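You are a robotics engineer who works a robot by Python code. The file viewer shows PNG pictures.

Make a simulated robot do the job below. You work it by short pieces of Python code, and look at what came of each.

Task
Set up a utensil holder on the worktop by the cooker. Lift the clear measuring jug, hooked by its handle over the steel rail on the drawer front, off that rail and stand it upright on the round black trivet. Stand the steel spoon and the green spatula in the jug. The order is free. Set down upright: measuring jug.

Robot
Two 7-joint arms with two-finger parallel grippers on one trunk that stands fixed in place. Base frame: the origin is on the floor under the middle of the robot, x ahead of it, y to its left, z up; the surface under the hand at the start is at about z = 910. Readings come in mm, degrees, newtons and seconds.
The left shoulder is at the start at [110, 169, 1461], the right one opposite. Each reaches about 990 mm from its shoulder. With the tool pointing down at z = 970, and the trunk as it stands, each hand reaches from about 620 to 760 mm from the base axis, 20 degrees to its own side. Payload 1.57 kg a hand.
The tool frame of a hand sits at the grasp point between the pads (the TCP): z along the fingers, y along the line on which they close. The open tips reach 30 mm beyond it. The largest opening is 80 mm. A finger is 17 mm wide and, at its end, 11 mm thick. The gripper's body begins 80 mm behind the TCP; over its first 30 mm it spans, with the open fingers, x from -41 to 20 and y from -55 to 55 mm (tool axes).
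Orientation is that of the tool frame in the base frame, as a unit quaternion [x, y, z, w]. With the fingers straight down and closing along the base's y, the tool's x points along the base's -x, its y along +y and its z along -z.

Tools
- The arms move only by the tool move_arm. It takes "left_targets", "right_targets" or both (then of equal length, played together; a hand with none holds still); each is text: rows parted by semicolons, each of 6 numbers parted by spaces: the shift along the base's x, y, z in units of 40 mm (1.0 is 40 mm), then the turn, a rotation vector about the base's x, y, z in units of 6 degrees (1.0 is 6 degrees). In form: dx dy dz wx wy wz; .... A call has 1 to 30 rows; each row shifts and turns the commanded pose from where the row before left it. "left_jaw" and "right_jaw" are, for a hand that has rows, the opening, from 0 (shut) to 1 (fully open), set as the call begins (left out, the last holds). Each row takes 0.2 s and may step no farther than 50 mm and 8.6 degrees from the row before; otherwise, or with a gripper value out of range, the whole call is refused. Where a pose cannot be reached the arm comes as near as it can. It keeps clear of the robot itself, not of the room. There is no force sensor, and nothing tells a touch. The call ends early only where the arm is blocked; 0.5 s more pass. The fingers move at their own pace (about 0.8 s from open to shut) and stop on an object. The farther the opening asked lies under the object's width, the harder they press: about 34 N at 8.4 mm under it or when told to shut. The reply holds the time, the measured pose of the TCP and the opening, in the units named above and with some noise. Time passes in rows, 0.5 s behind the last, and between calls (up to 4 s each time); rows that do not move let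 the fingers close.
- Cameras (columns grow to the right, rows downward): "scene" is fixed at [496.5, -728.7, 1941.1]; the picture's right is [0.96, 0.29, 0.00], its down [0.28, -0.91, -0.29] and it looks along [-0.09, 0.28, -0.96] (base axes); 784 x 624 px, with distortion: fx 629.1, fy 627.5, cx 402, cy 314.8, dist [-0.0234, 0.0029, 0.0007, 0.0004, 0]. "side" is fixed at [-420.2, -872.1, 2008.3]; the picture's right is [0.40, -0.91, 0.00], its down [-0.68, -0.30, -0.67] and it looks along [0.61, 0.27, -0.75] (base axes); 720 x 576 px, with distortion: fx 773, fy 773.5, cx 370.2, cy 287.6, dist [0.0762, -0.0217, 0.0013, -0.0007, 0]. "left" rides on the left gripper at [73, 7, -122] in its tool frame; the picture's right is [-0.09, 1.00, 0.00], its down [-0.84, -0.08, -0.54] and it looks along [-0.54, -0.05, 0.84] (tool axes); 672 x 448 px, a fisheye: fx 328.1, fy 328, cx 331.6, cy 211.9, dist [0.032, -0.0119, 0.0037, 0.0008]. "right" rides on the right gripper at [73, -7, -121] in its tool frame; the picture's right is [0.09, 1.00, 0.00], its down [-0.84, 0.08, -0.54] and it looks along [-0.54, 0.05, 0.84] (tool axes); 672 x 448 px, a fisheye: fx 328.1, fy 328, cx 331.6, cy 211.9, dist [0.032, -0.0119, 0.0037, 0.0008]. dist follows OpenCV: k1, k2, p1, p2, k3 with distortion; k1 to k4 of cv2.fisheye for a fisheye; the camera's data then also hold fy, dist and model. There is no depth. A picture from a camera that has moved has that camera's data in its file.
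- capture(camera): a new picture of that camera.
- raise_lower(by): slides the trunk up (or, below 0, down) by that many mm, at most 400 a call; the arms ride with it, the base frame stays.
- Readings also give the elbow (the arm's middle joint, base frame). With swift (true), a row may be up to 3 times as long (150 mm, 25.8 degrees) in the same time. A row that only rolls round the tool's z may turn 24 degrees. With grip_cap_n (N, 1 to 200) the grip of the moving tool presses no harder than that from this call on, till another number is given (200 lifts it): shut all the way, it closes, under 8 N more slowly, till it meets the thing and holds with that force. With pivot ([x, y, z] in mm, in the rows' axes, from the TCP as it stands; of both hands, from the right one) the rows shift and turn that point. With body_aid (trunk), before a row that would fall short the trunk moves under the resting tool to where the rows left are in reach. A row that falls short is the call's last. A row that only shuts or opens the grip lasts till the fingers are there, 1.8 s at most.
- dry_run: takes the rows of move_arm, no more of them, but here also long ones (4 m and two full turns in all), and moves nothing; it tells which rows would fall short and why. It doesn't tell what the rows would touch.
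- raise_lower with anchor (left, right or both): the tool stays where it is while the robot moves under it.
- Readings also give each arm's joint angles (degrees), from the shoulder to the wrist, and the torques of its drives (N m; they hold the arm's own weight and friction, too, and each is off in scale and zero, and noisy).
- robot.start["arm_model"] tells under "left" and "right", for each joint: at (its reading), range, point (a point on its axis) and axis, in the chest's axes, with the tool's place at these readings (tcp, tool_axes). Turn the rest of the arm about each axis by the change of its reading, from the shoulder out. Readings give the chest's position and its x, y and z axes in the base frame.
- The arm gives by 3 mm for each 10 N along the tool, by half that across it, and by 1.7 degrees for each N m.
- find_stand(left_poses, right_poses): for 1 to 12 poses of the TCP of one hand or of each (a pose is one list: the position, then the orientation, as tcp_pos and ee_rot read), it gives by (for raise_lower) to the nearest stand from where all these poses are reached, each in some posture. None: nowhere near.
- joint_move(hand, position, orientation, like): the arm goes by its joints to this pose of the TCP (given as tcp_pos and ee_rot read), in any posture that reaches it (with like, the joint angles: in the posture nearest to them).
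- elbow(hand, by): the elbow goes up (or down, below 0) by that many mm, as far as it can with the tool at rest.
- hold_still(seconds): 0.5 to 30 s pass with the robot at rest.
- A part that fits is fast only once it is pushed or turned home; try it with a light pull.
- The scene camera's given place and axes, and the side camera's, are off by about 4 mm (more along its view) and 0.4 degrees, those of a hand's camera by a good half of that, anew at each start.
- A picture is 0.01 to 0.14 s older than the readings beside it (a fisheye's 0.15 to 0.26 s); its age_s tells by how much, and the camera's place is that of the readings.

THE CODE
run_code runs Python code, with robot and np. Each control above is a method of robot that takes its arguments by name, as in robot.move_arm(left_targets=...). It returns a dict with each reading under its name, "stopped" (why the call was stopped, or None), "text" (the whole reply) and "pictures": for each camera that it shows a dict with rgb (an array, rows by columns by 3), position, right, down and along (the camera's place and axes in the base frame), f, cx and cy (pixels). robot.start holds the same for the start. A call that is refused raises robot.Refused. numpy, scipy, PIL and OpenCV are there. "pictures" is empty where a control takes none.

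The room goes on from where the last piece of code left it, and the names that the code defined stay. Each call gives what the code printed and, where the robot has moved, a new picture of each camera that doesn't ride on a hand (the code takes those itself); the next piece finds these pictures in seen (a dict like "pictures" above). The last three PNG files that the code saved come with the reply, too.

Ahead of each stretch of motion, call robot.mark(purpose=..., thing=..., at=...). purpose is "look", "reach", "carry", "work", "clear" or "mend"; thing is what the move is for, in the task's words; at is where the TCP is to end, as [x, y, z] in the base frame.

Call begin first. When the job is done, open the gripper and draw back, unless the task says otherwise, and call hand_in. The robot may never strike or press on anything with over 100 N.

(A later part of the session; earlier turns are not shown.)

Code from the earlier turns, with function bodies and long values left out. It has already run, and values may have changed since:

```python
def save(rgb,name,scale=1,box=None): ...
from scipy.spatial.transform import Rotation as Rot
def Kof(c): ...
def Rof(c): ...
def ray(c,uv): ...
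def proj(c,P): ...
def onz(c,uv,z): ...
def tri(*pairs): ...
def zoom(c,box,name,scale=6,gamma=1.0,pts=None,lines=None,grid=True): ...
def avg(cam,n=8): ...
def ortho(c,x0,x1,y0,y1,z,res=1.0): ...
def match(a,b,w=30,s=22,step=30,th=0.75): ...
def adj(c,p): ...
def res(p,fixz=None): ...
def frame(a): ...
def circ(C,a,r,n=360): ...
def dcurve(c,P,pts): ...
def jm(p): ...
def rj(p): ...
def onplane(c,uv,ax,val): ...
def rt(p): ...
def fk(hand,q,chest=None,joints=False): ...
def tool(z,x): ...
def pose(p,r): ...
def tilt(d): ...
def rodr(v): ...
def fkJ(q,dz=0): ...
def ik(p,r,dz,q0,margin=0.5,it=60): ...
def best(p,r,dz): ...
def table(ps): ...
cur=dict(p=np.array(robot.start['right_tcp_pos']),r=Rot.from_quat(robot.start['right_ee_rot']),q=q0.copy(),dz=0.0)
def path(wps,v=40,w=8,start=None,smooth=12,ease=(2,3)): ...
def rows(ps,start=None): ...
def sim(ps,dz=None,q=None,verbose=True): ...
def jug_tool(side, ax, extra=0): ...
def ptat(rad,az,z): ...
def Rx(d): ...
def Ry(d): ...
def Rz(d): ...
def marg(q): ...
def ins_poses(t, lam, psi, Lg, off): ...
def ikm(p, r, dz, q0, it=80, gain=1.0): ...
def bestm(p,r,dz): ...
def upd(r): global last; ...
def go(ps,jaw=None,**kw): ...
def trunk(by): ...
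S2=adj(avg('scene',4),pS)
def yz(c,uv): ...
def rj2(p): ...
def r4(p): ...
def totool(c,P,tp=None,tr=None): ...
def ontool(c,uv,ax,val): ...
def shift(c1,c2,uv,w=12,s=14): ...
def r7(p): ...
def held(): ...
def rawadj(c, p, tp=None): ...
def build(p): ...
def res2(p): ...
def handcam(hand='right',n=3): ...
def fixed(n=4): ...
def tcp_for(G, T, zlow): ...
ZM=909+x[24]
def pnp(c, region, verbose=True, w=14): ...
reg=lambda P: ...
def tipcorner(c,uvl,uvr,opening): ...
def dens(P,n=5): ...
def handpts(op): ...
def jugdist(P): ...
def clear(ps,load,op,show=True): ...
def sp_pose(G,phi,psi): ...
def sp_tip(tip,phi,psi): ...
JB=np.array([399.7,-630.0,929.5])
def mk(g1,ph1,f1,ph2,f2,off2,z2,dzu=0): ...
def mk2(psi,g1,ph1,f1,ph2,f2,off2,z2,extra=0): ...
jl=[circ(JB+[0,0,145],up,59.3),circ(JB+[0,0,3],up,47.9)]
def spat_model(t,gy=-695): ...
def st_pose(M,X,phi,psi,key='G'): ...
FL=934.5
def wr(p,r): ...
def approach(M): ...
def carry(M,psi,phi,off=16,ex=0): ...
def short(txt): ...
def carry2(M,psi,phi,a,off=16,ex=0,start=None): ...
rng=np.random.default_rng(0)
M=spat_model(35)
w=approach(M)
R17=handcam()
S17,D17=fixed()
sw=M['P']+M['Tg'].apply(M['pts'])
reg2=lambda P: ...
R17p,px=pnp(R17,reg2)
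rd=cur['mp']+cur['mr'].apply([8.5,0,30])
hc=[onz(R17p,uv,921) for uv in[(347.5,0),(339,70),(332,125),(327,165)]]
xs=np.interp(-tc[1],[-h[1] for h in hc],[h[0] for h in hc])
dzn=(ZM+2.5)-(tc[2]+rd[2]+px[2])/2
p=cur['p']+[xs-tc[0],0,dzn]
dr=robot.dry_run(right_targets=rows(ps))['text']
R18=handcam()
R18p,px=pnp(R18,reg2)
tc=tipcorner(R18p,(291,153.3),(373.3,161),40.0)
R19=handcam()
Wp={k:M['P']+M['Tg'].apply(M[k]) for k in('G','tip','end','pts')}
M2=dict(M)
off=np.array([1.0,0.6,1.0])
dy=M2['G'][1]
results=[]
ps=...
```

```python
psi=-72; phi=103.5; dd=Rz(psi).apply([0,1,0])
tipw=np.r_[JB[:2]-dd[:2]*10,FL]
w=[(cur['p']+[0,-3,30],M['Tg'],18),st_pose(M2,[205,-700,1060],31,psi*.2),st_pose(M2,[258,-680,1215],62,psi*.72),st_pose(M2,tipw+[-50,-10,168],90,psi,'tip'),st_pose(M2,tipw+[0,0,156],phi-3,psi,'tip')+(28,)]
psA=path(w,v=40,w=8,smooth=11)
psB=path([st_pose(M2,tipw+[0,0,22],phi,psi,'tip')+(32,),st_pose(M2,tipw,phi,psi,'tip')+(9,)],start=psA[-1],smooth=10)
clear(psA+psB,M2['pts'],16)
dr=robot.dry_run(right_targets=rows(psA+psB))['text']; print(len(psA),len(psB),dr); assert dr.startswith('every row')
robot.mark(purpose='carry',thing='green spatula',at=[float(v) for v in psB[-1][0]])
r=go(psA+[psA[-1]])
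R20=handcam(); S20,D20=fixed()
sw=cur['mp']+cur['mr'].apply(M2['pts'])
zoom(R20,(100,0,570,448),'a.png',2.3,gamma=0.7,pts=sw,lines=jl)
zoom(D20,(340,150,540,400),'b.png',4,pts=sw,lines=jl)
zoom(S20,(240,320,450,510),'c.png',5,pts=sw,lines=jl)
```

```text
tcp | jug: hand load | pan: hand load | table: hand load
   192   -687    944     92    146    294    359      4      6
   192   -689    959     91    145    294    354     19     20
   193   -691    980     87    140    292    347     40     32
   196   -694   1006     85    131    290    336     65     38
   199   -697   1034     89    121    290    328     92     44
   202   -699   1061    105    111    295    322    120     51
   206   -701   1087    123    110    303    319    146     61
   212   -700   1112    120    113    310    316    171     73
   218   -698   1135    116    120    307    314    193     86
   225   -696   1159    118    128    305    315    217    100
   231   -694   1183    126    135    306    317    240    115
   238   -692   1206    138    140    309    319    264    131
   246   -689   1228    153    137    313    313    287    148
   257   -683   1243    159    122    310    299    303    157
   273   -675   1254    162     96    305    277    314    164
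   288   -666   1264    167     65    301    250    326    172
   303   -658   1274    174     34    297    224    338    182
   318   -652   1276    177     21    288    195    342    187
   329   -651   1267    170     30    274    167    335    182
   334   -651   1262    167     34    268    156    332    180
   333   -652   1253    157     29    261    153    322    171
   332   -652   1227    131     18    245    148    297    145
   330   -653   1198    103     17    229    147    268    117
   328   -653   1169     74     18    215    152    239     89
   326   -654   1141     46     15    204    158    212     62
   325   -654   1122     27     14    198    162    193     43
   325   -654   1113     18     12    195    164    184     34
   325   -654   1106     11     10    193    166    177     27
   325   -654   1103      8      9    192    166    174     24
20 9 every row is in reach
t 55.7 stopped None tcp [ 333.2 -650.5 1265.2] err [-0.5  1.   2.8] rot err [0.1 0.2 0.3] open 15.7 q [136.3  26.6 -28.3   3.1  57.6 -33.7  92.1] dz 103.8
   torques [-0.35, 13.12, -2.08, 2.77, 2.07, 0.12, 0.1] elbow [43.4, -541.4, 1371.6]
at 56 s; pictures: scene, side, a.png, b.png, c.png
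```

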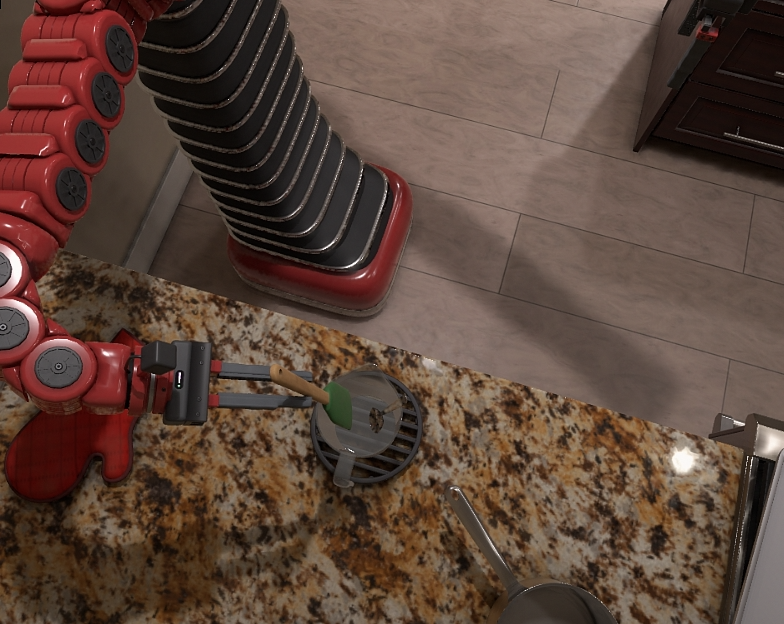

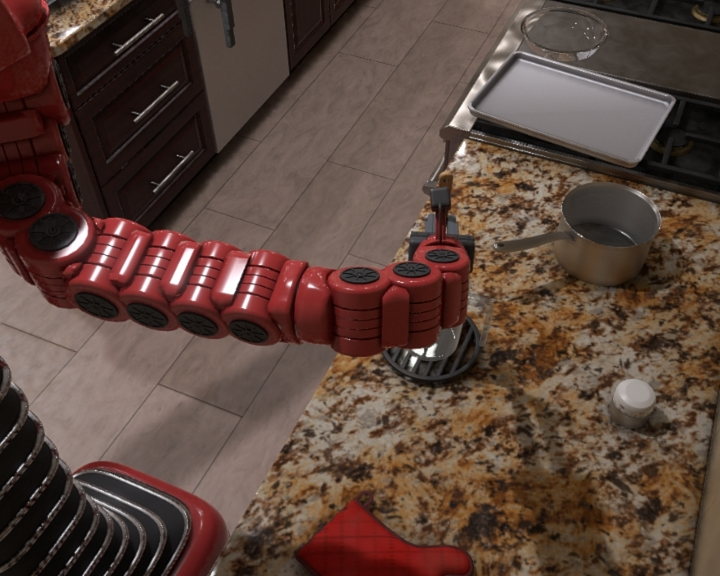

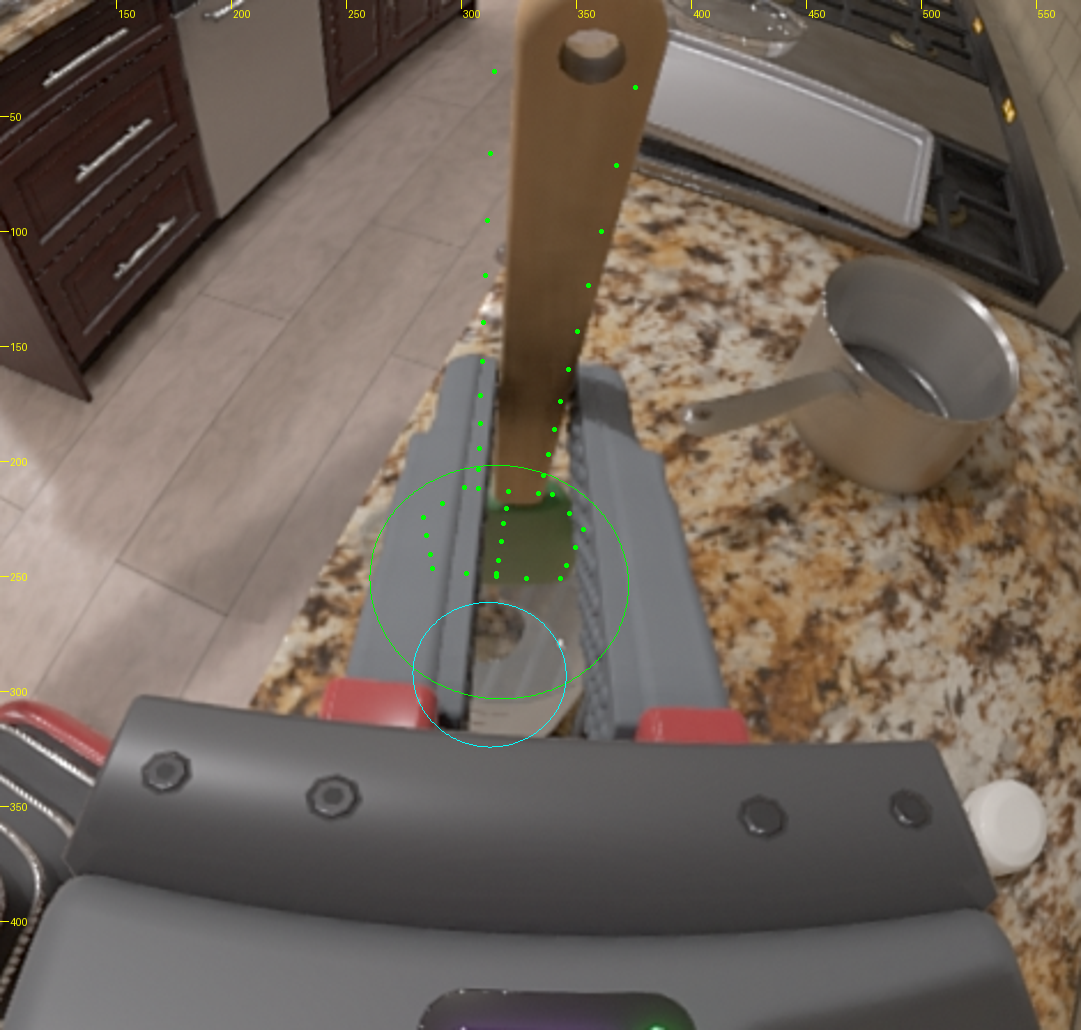

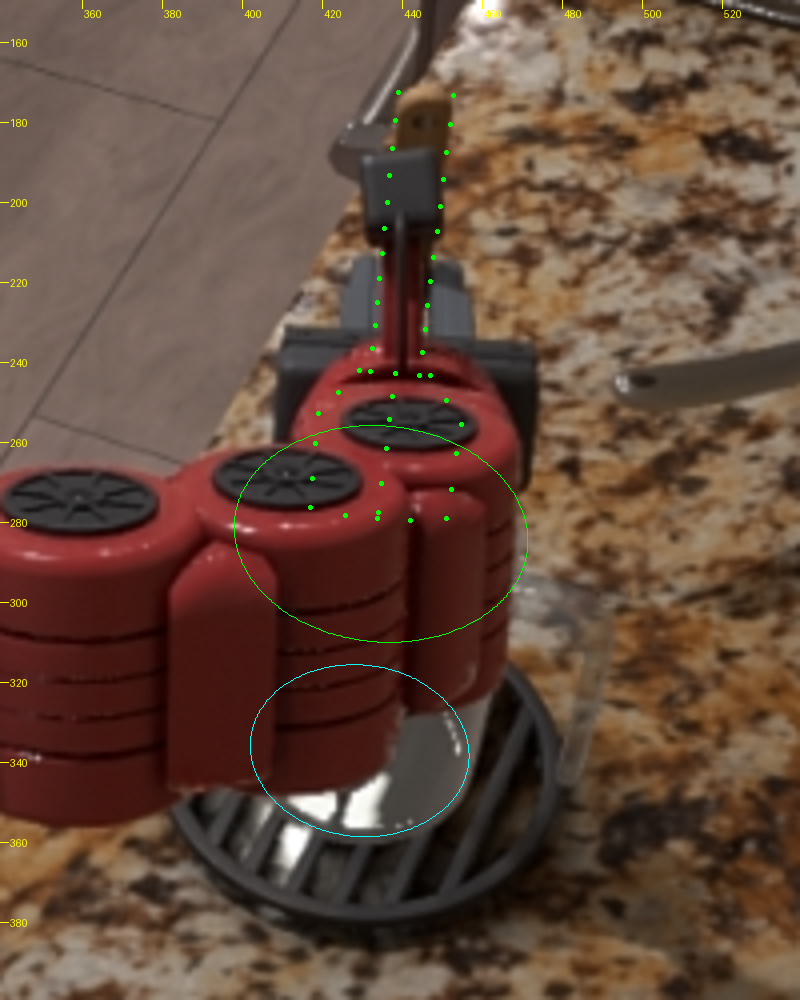

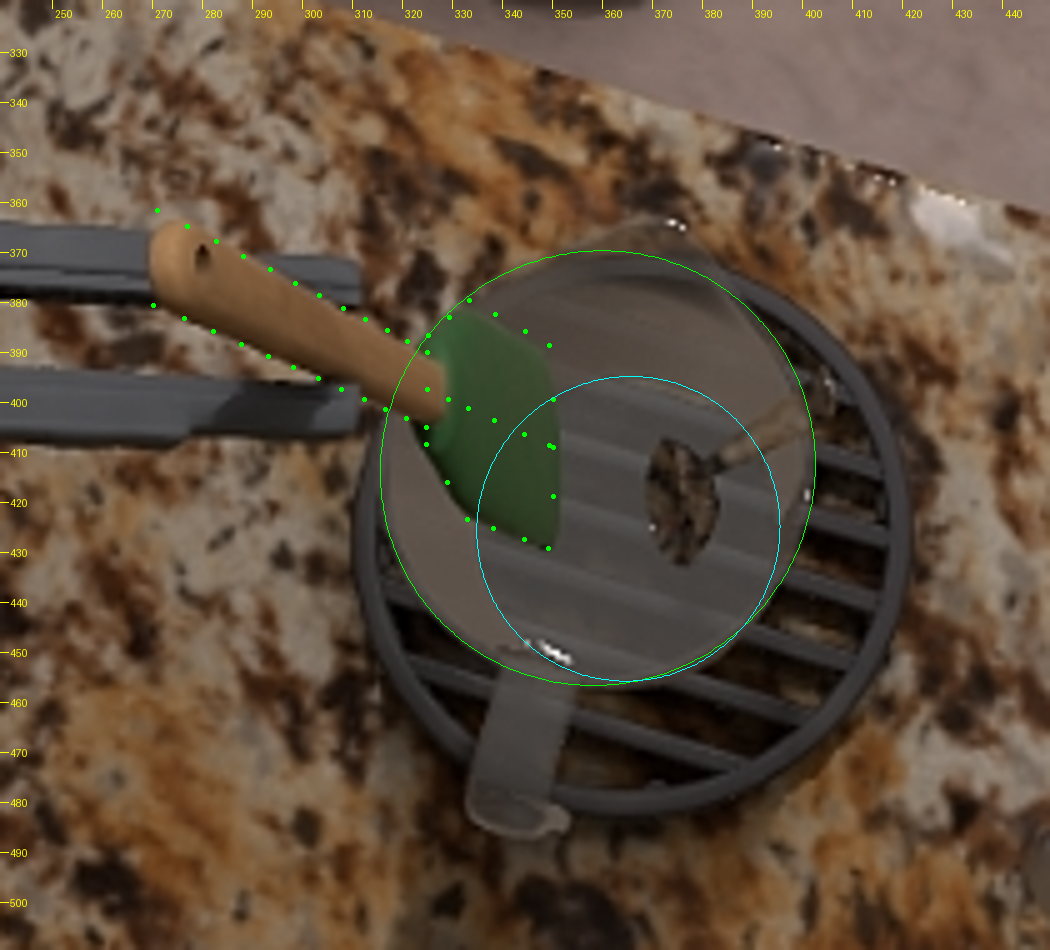

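```python
tipw=np.r_[JB[:2]-dd[:2]*10,932.0]
psB=path([st_pose(M2,tipw+[0,0,22],phi,psi,'tip')+(32,),st_pose(M2,tipw+[0,0,7],phi,psi,'tip')+(12,),st_pose(M2,tipw,phi,psi,'tip')+(5,)],smooth=10)
dr=robot.dry_run(right_targets=rows(psB))['text']; print(len(psB),dr); assert dr.startswith('every row')
r=go(psB)
R21=handcam(); S21,D21=fixed()
sw=cur['mp']+cur['mr'].apply(M2['pts']); print('tip',cur['mp']+cur['mr'].apply(M2['tip']))
zoom(R21,(100,0,570,448),'a.png',2.3,gamma=0.7,pts=sw,lines=jl)
zoom(S21,(240,320,450,510),'c.png',5,pts=sw,lines=jl)
```

```text
9 every row is in reach
t 57.8 stopped None tcp [ 325.1 -652.6 1103.5] err [-0.2  1.6  2.9] rot err [0.1 0.1 0.3] open 15.7 q [114.8  22.3 -12.3   2.1  54.8 -33.9  71.2] dz 94.1
   torques [-0.74, 16.07, -2.71, 1.31, 1.45, 0.01, 0.07] elbow [55.5, -546.8, 1263.2]
tip [ 389.54645364 -630.98764302  934.77458035]
at 58 s; pictures: scene, side, a.png, c.png
```

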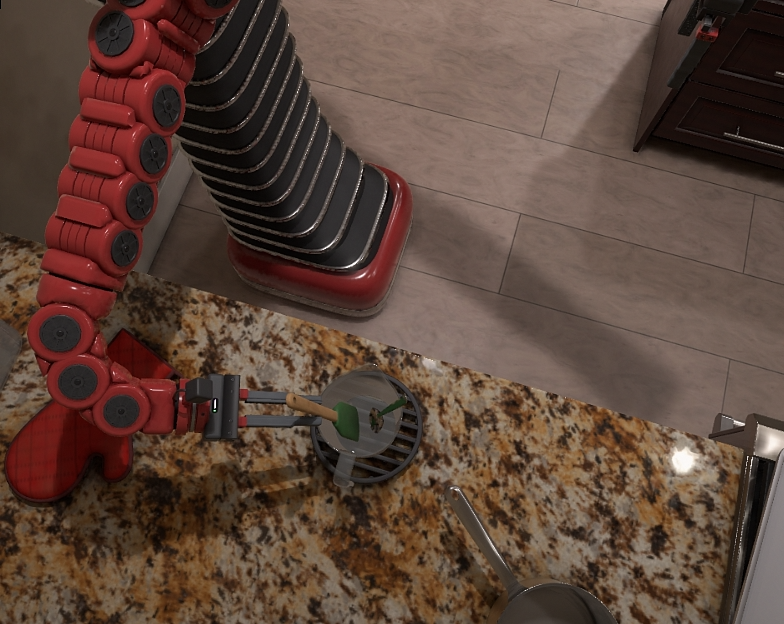

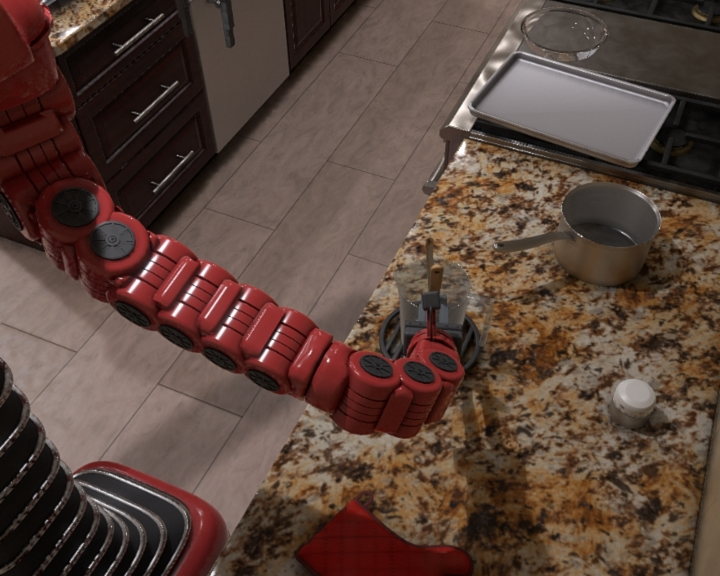

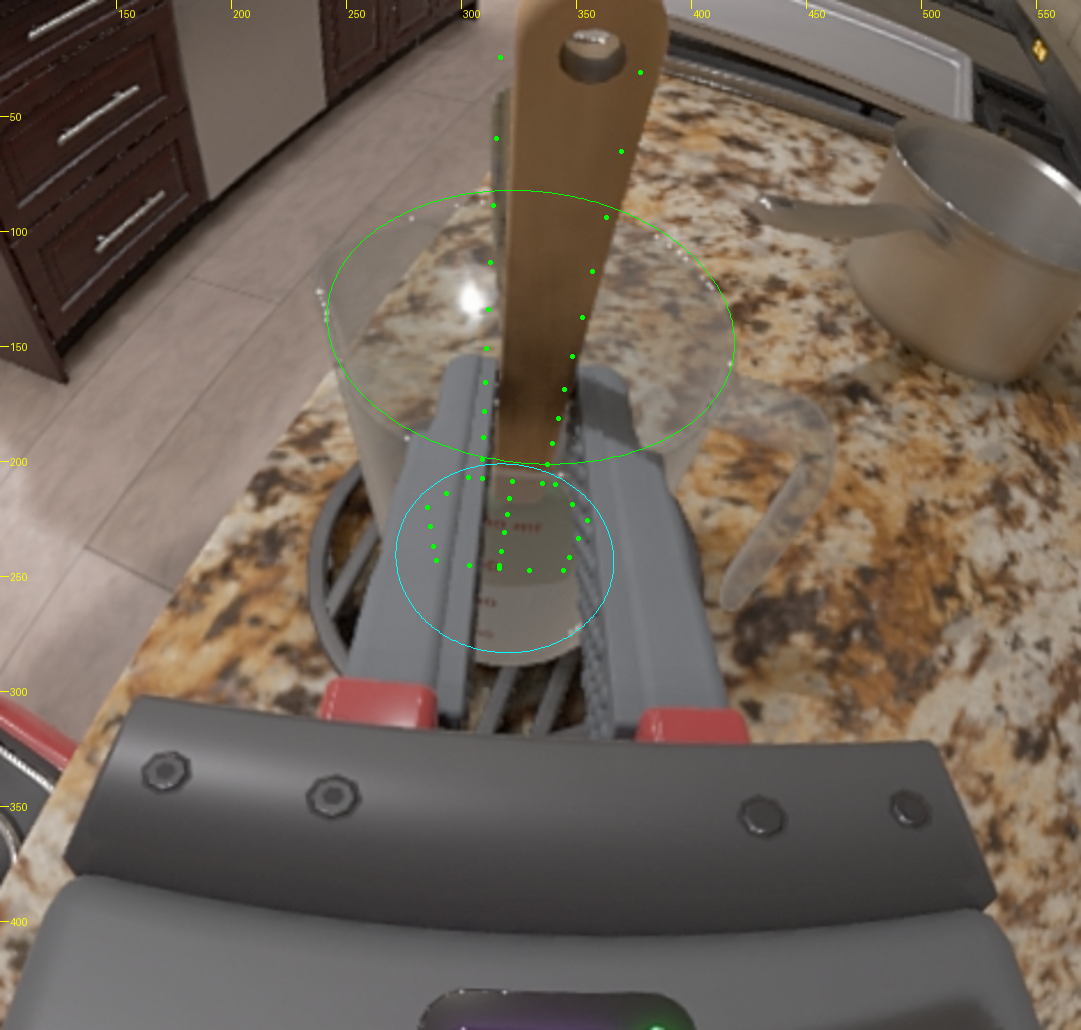

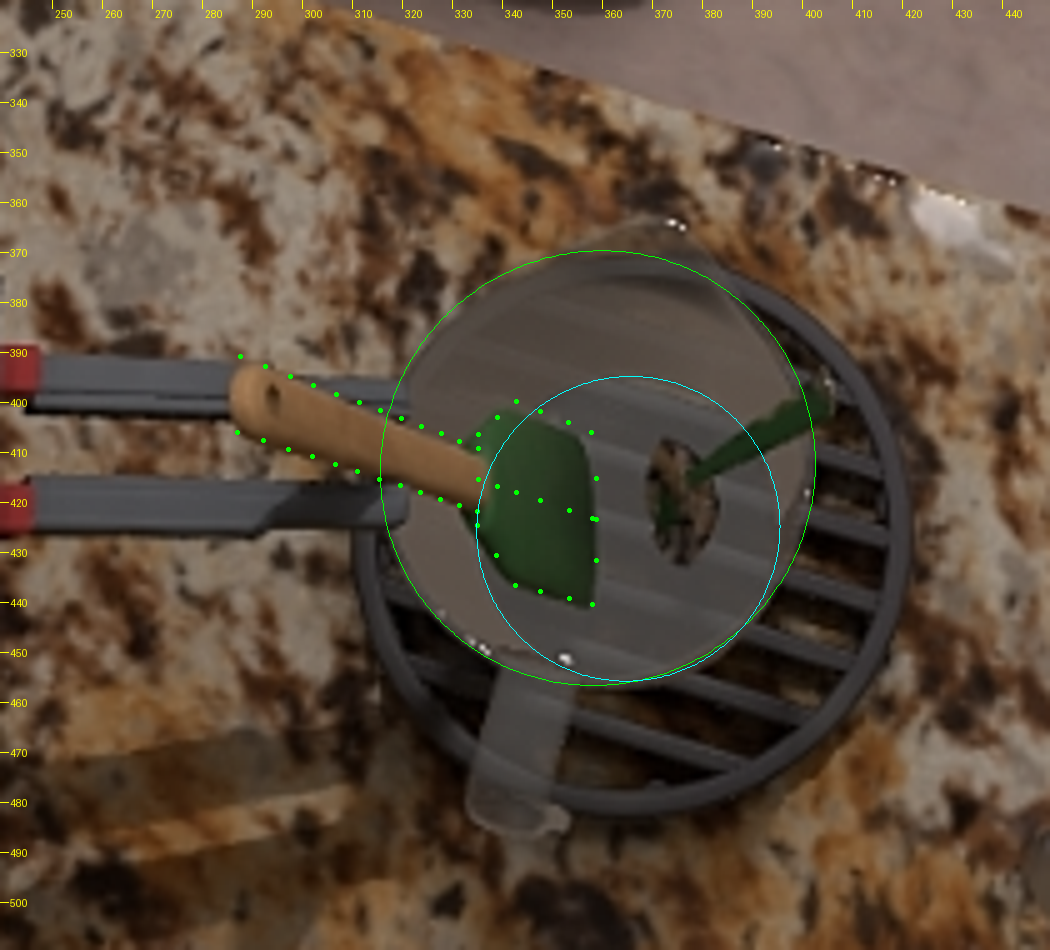

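```python
T=cur['r']; p=cur['p']; zt=T.apply([0,0,1])
p2=p-zt*85+[0,25,35]
Tend=Rz(-6)*T
ps=[(p,T)]*2+path([(p-zt*45+[0,0,6],T,20),(p2,Tend,28)],smooth=11)
clear(ps,None,80)
dr=robot.dry_run(right_targets=rows(ps))['text']; print(len(ps),dr); assert dr.startswith('every row')
robot.mark(purpose='clear',thing='green spatula',at=[float(v) for v in p2])
r=go(ps,jaw=1.0)
R22=handcam(); S22,D22=fixed()
zoom(R22,(100,0,570,448),'a.png',2.3,gamma=0.7,lines=jl)
zoom(S22,(240,320,450,510),'c.png',5,lines=jl)
```

```text
tcp | jug: hand load | pan: hand load | table: hand load
   325   -654   1101      9      9    179    179    171    171
   325   -654   1101      9      9    179    179    171    171
   321   -656   1103     14     14    184    184    174    174
   309   -659   1110     26     26    197    197    180    180
   295   -664   1118     42     42    214    214    189    189
   281   -664   1130     59     59    232    232    201    201
   266   -660   1147     78     78    253    253    218    218
   254   -655   1162     95     95    271    271    233    233
   250   -654   1167    101    101    277    277    238    238
9 every row is in reach
t 61.2 stopped None tcp [ 249.1 -652.9 1170.6] err [-0.9  0.8  3.8] rot err [0.1 0.2 0.2] open 79.7 q [127.3  34.1 -18.4 -11.9  70.7 -30.3  48.6] dz 96.8
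   torques [-0.59, 16.31, 0.83, 1.55, 1.36, -0.42, 0.11] elbow [-1.4, -557.0, 1396.1]
at 61 s; pictures: scene, side, a.png, c.png
```

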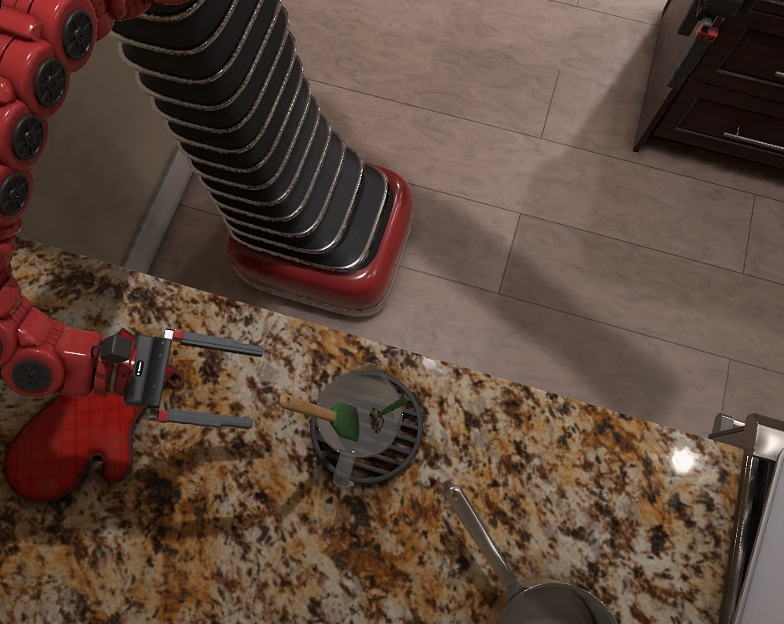

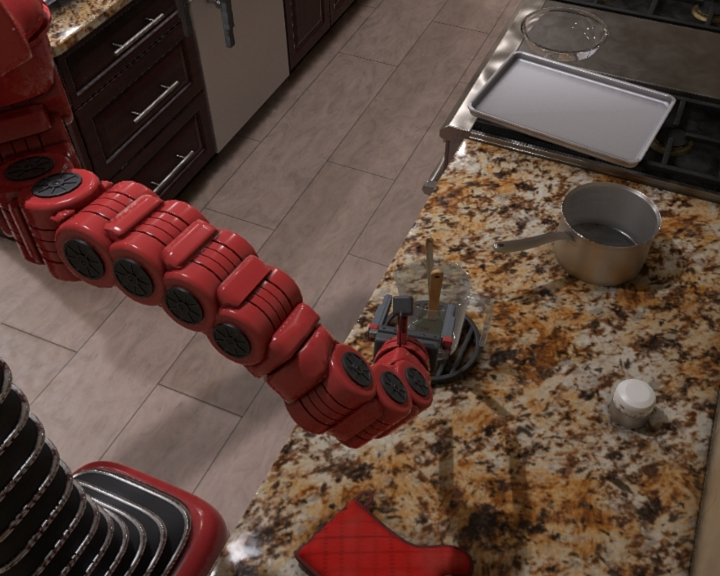

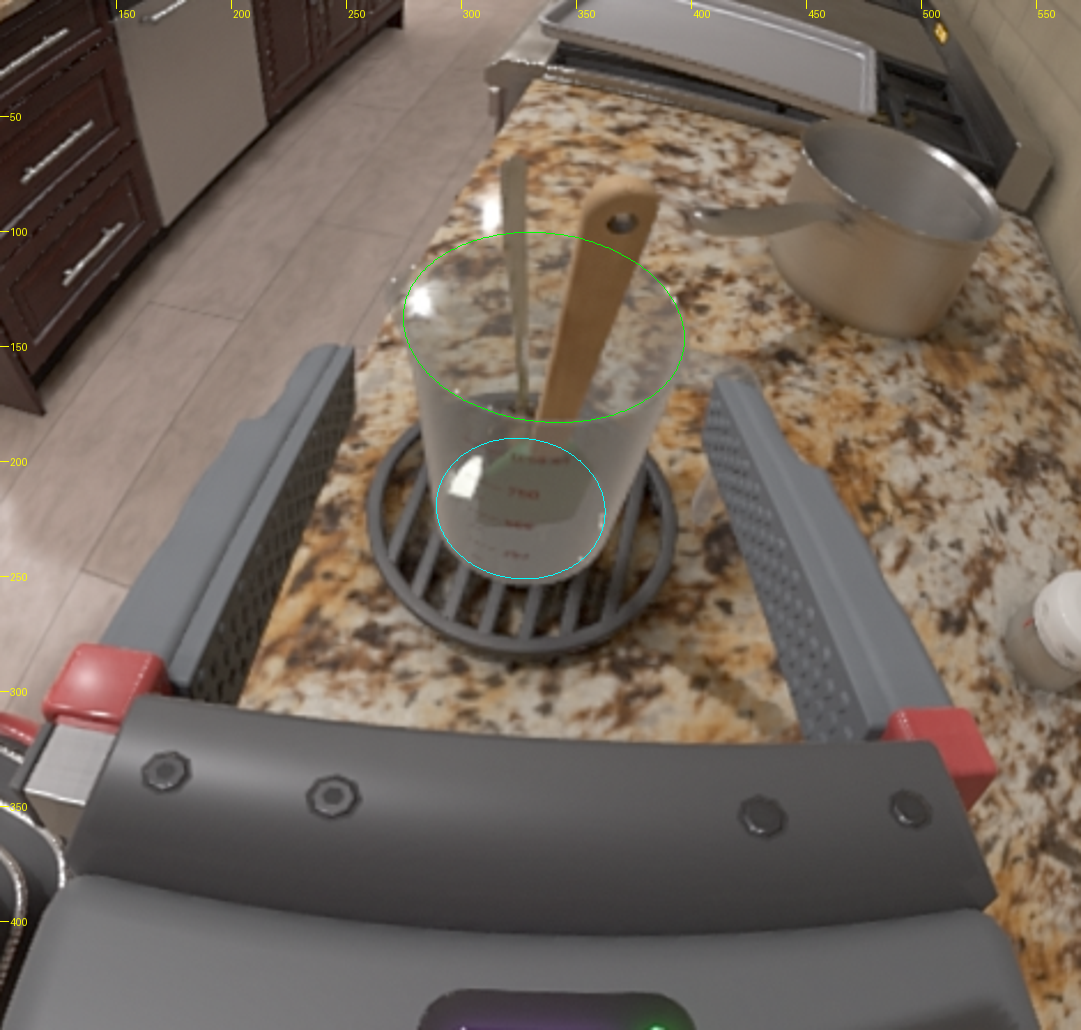

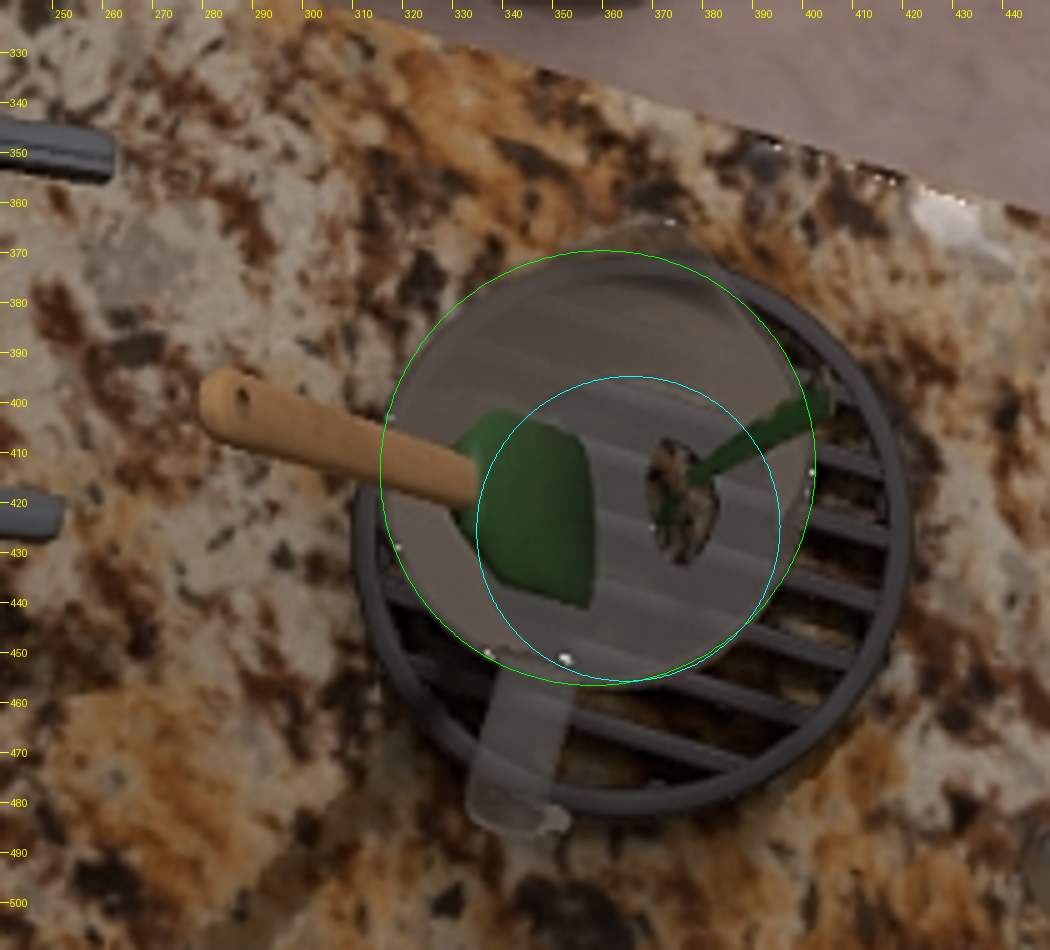

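```python
T=cur['r']; p=cur['p']; opts=[]
for dp,rr in [([-75,0,10],Rz(0)),([-70,20,20],Rz(5)),([-60,-20,30],Rz(0)),([-80,10,0],Rz(8)),([-60,0,20],Rz(0))]:
    for pit in(0,15,30):
        T2=rr*T*Rot.from_euler('y',-pit,degrees=True)
        ps=path([(p+dp,T2,28)],smooth=11)
        s=short(robot.dry_run(right_targets=rows(ps))['text']); opts.append((s,dp,pit,ps)); print(dp,pit,s,T2.apply([0,0,1]).round(2),wr(p+dp,T2))
```

```text
[-75, 0, 10] 0 0 [ 0.91  0.19 -0.37] (542, 944)
[-75, 0, 10] 15 0 [ 0.79  0.17 -0.59] (531, 993)
[-75, 0, 10] 30 24.0 [ 0.61  0.13 -0.78] (517, 1033)
[-70, 20, 20] 0 0 [ 0.89  0.27 -0.37] (537, 954)
[-70, 20, 20] 15 0 [ 0.77  0.24 -0.59] (524, 1003)
[-70, 20, 20] 30 15.0 [ 0.6   0.18 -0.78] (507, 1043)
[-60, -20, 30] 0 0 [ 0.91  0.19 -0.37] (558, 964)
[-60, -20, 30] 15 0 [ 0.79  0.17 -0.59] (548, 1013)
[-60, -20, 30] 30 0 [ 0.61  0.13 -0.78] (535, 1053)
[-80, 10, 0] 0 0 [ 0.87  0.32 -0.37] (558, 934)
[-80, 10, 0] 15 0 [ 0.76  0.27 -0.59] (543, 983)
[-80, 10, 0] 30 0 [ 0.58  0.21 -0.78] (525, 1023)
[-60, 0, 20] 0 0 [ 0.91  0.19 -0.37] (539, 954)
[-60, 0, 20] 15 0 [ 0.79  0.17 -0.59] (528, 1003)
[-60, 0, 20] 30 21.0 [ 0.61  0.13 -0.78] (515, 1043)
at 61 s; pictures: scene, side
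```

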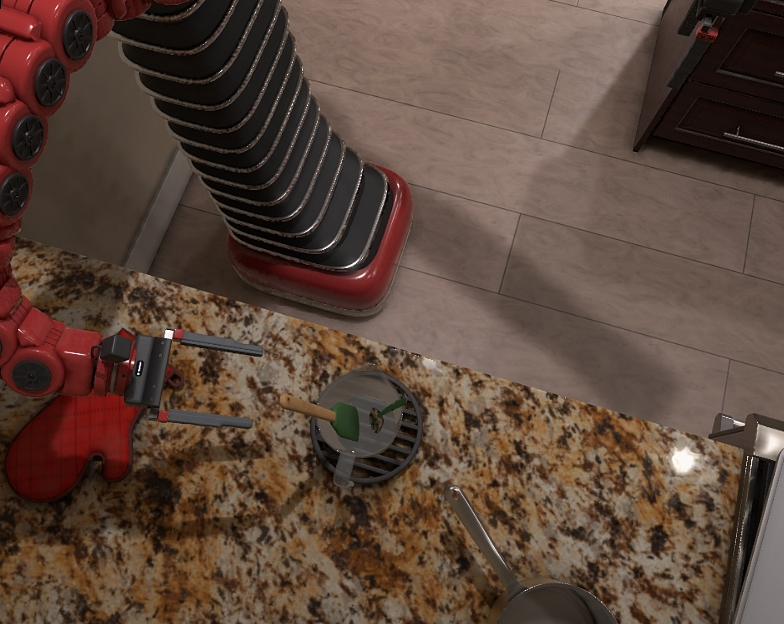

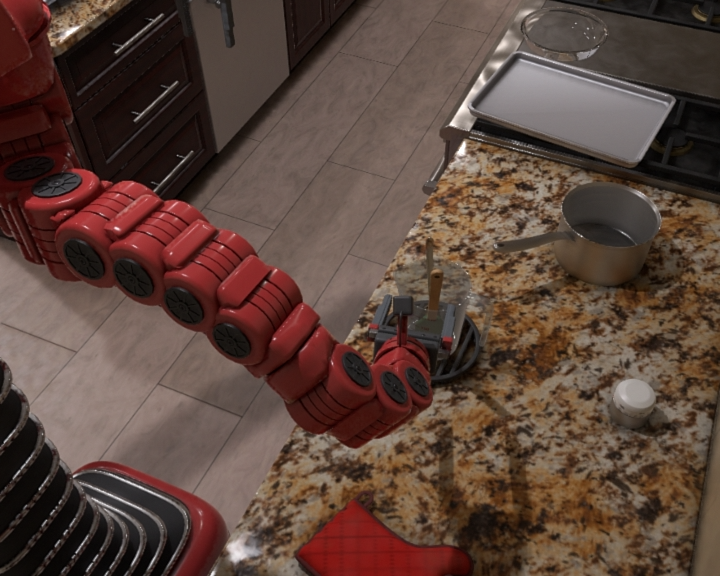

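```python
ps=opts[1][3]
robot.mark(purpose='clear',thing='green spatula',at=[float(v) for v in ps[-1][0]])
r=go(ps)
r=robot.hold_still(seconds=2); upd(r)
R23=handcam(); S23,D23=fixed(); L23=handcam('left')
zoom(R23,(130,0,530,330),'a.png',2.6,gamma=0.7,lines=jl)
df=np.abs(S23['rgb']-S2['rgb']).mean(2); dg=np.abs(S23['rgb']-S22['rgb']).mean(2)
print('change round the jug since release',dg[355:495,275:430].mean().round(2))
save(np.hstack([S23['rgb'],np.repeat((df*5).clip(0,255)[...,None],3,2)]),'b.png')
zoom(L23,(0,0,336,330),'c.png',2.5,gamma=0.6,lines=[[[461.3,-471.6,785.9],[580,-471,786],[701,-470,785.6]]])
```

```text
t 62.8 stopped None tcp [ 175.4 -654.6 1177.7] err [ 0.4 -0.9  0.9] rot err [ 0.1 -0.   0.4] open 79.7 q [140.2  37.5 -25.7 -10.9  67.6 -30.   54.7] dz 94.1
   torques [0.09, 14.69, 2.92, 1.97, 1.45, -0.38, 0.05] elbow [-29.0, -537.7, 1444.3]
t 64.8 stopped None tcp [ 175.7 -654.4 1177.7] err [ 0.7 -0.7  0.9] rot err [ 0.1 -0.   0.4] open 79.7 q [140.2  37.5 -25.7 -10.9  67.5 -30.   54.7] dz 94.1
   torques [-0.34, 14.63, 3.11, 1.88, 1.38, -0.35, 0.09] elbow [-29.0, -537.7, 1444.3]
change round the jug since release 0.53
at 65 s; pictures: scene, side, a.png, b.png, c.png
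```

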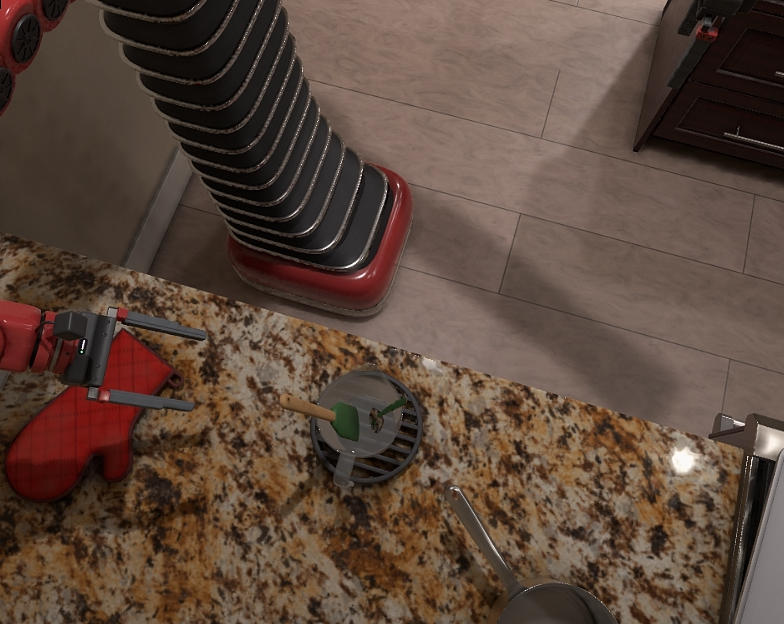

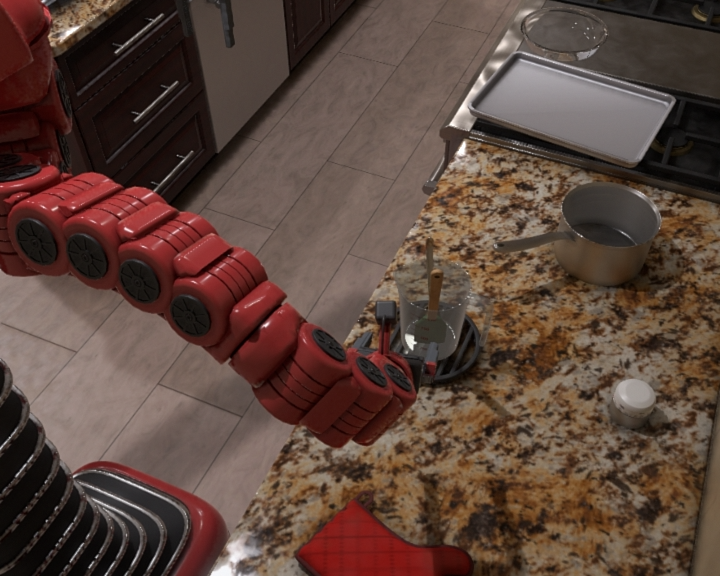

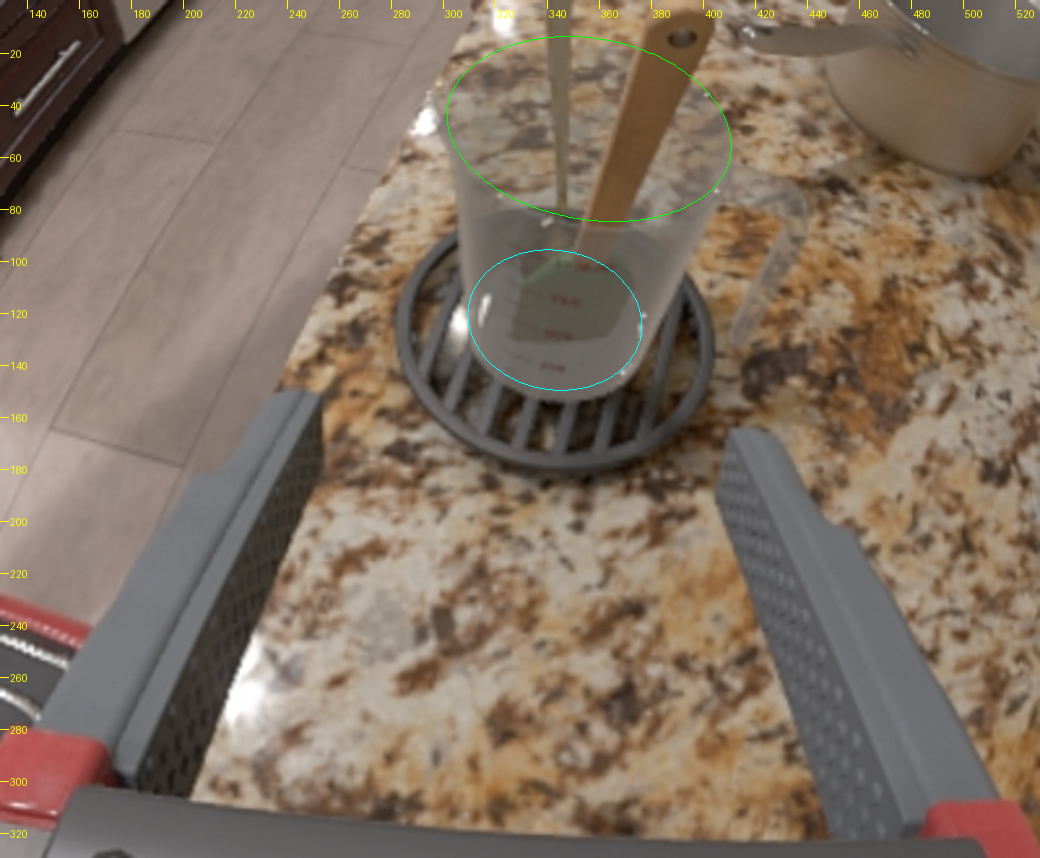

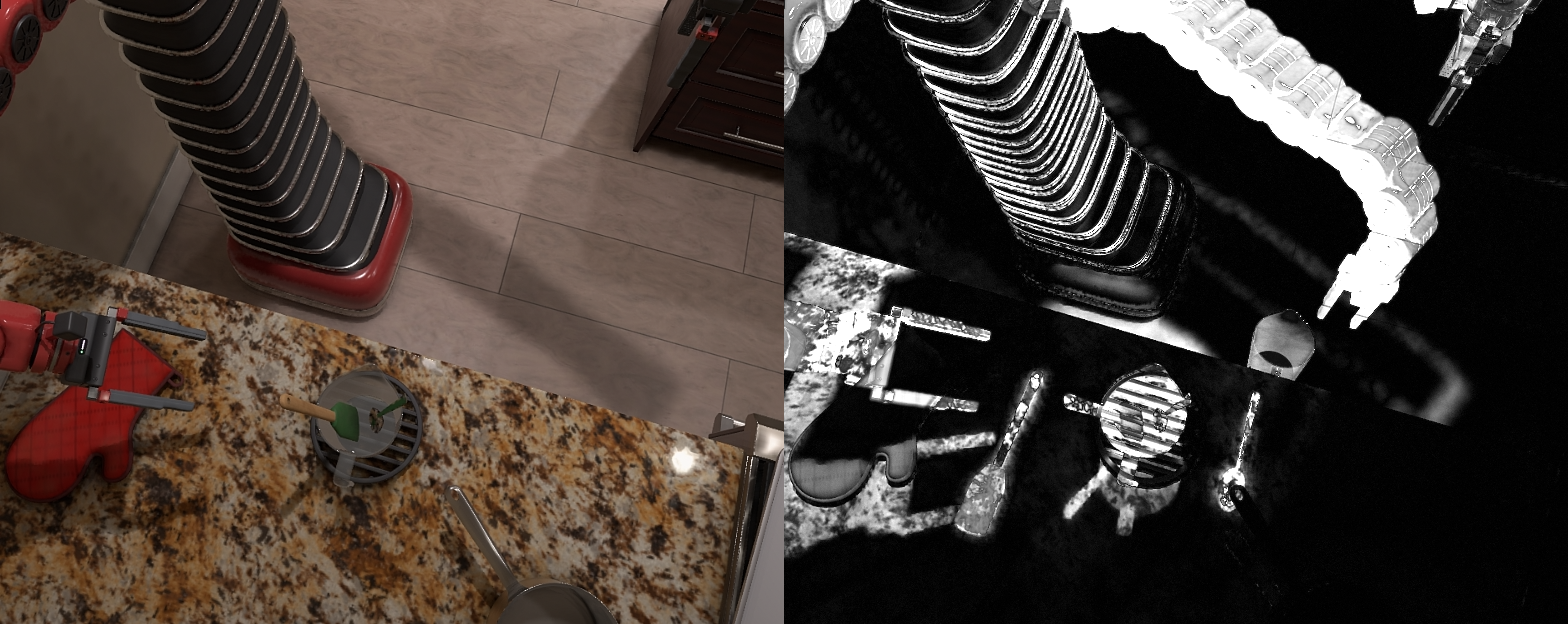

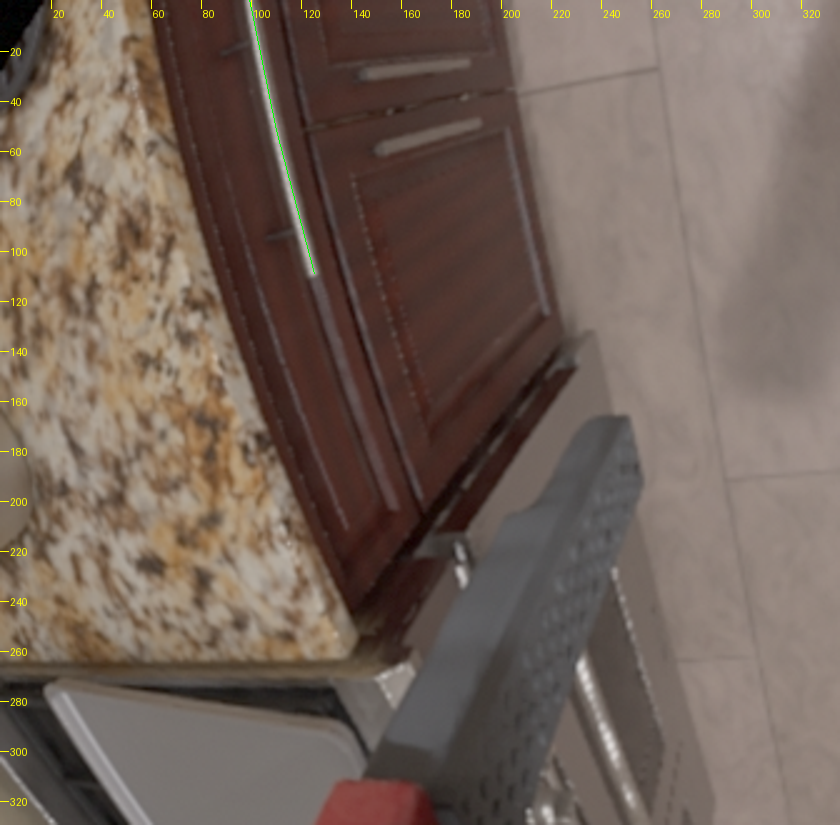

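Request:
hand_in()

```text
Handed in.
```

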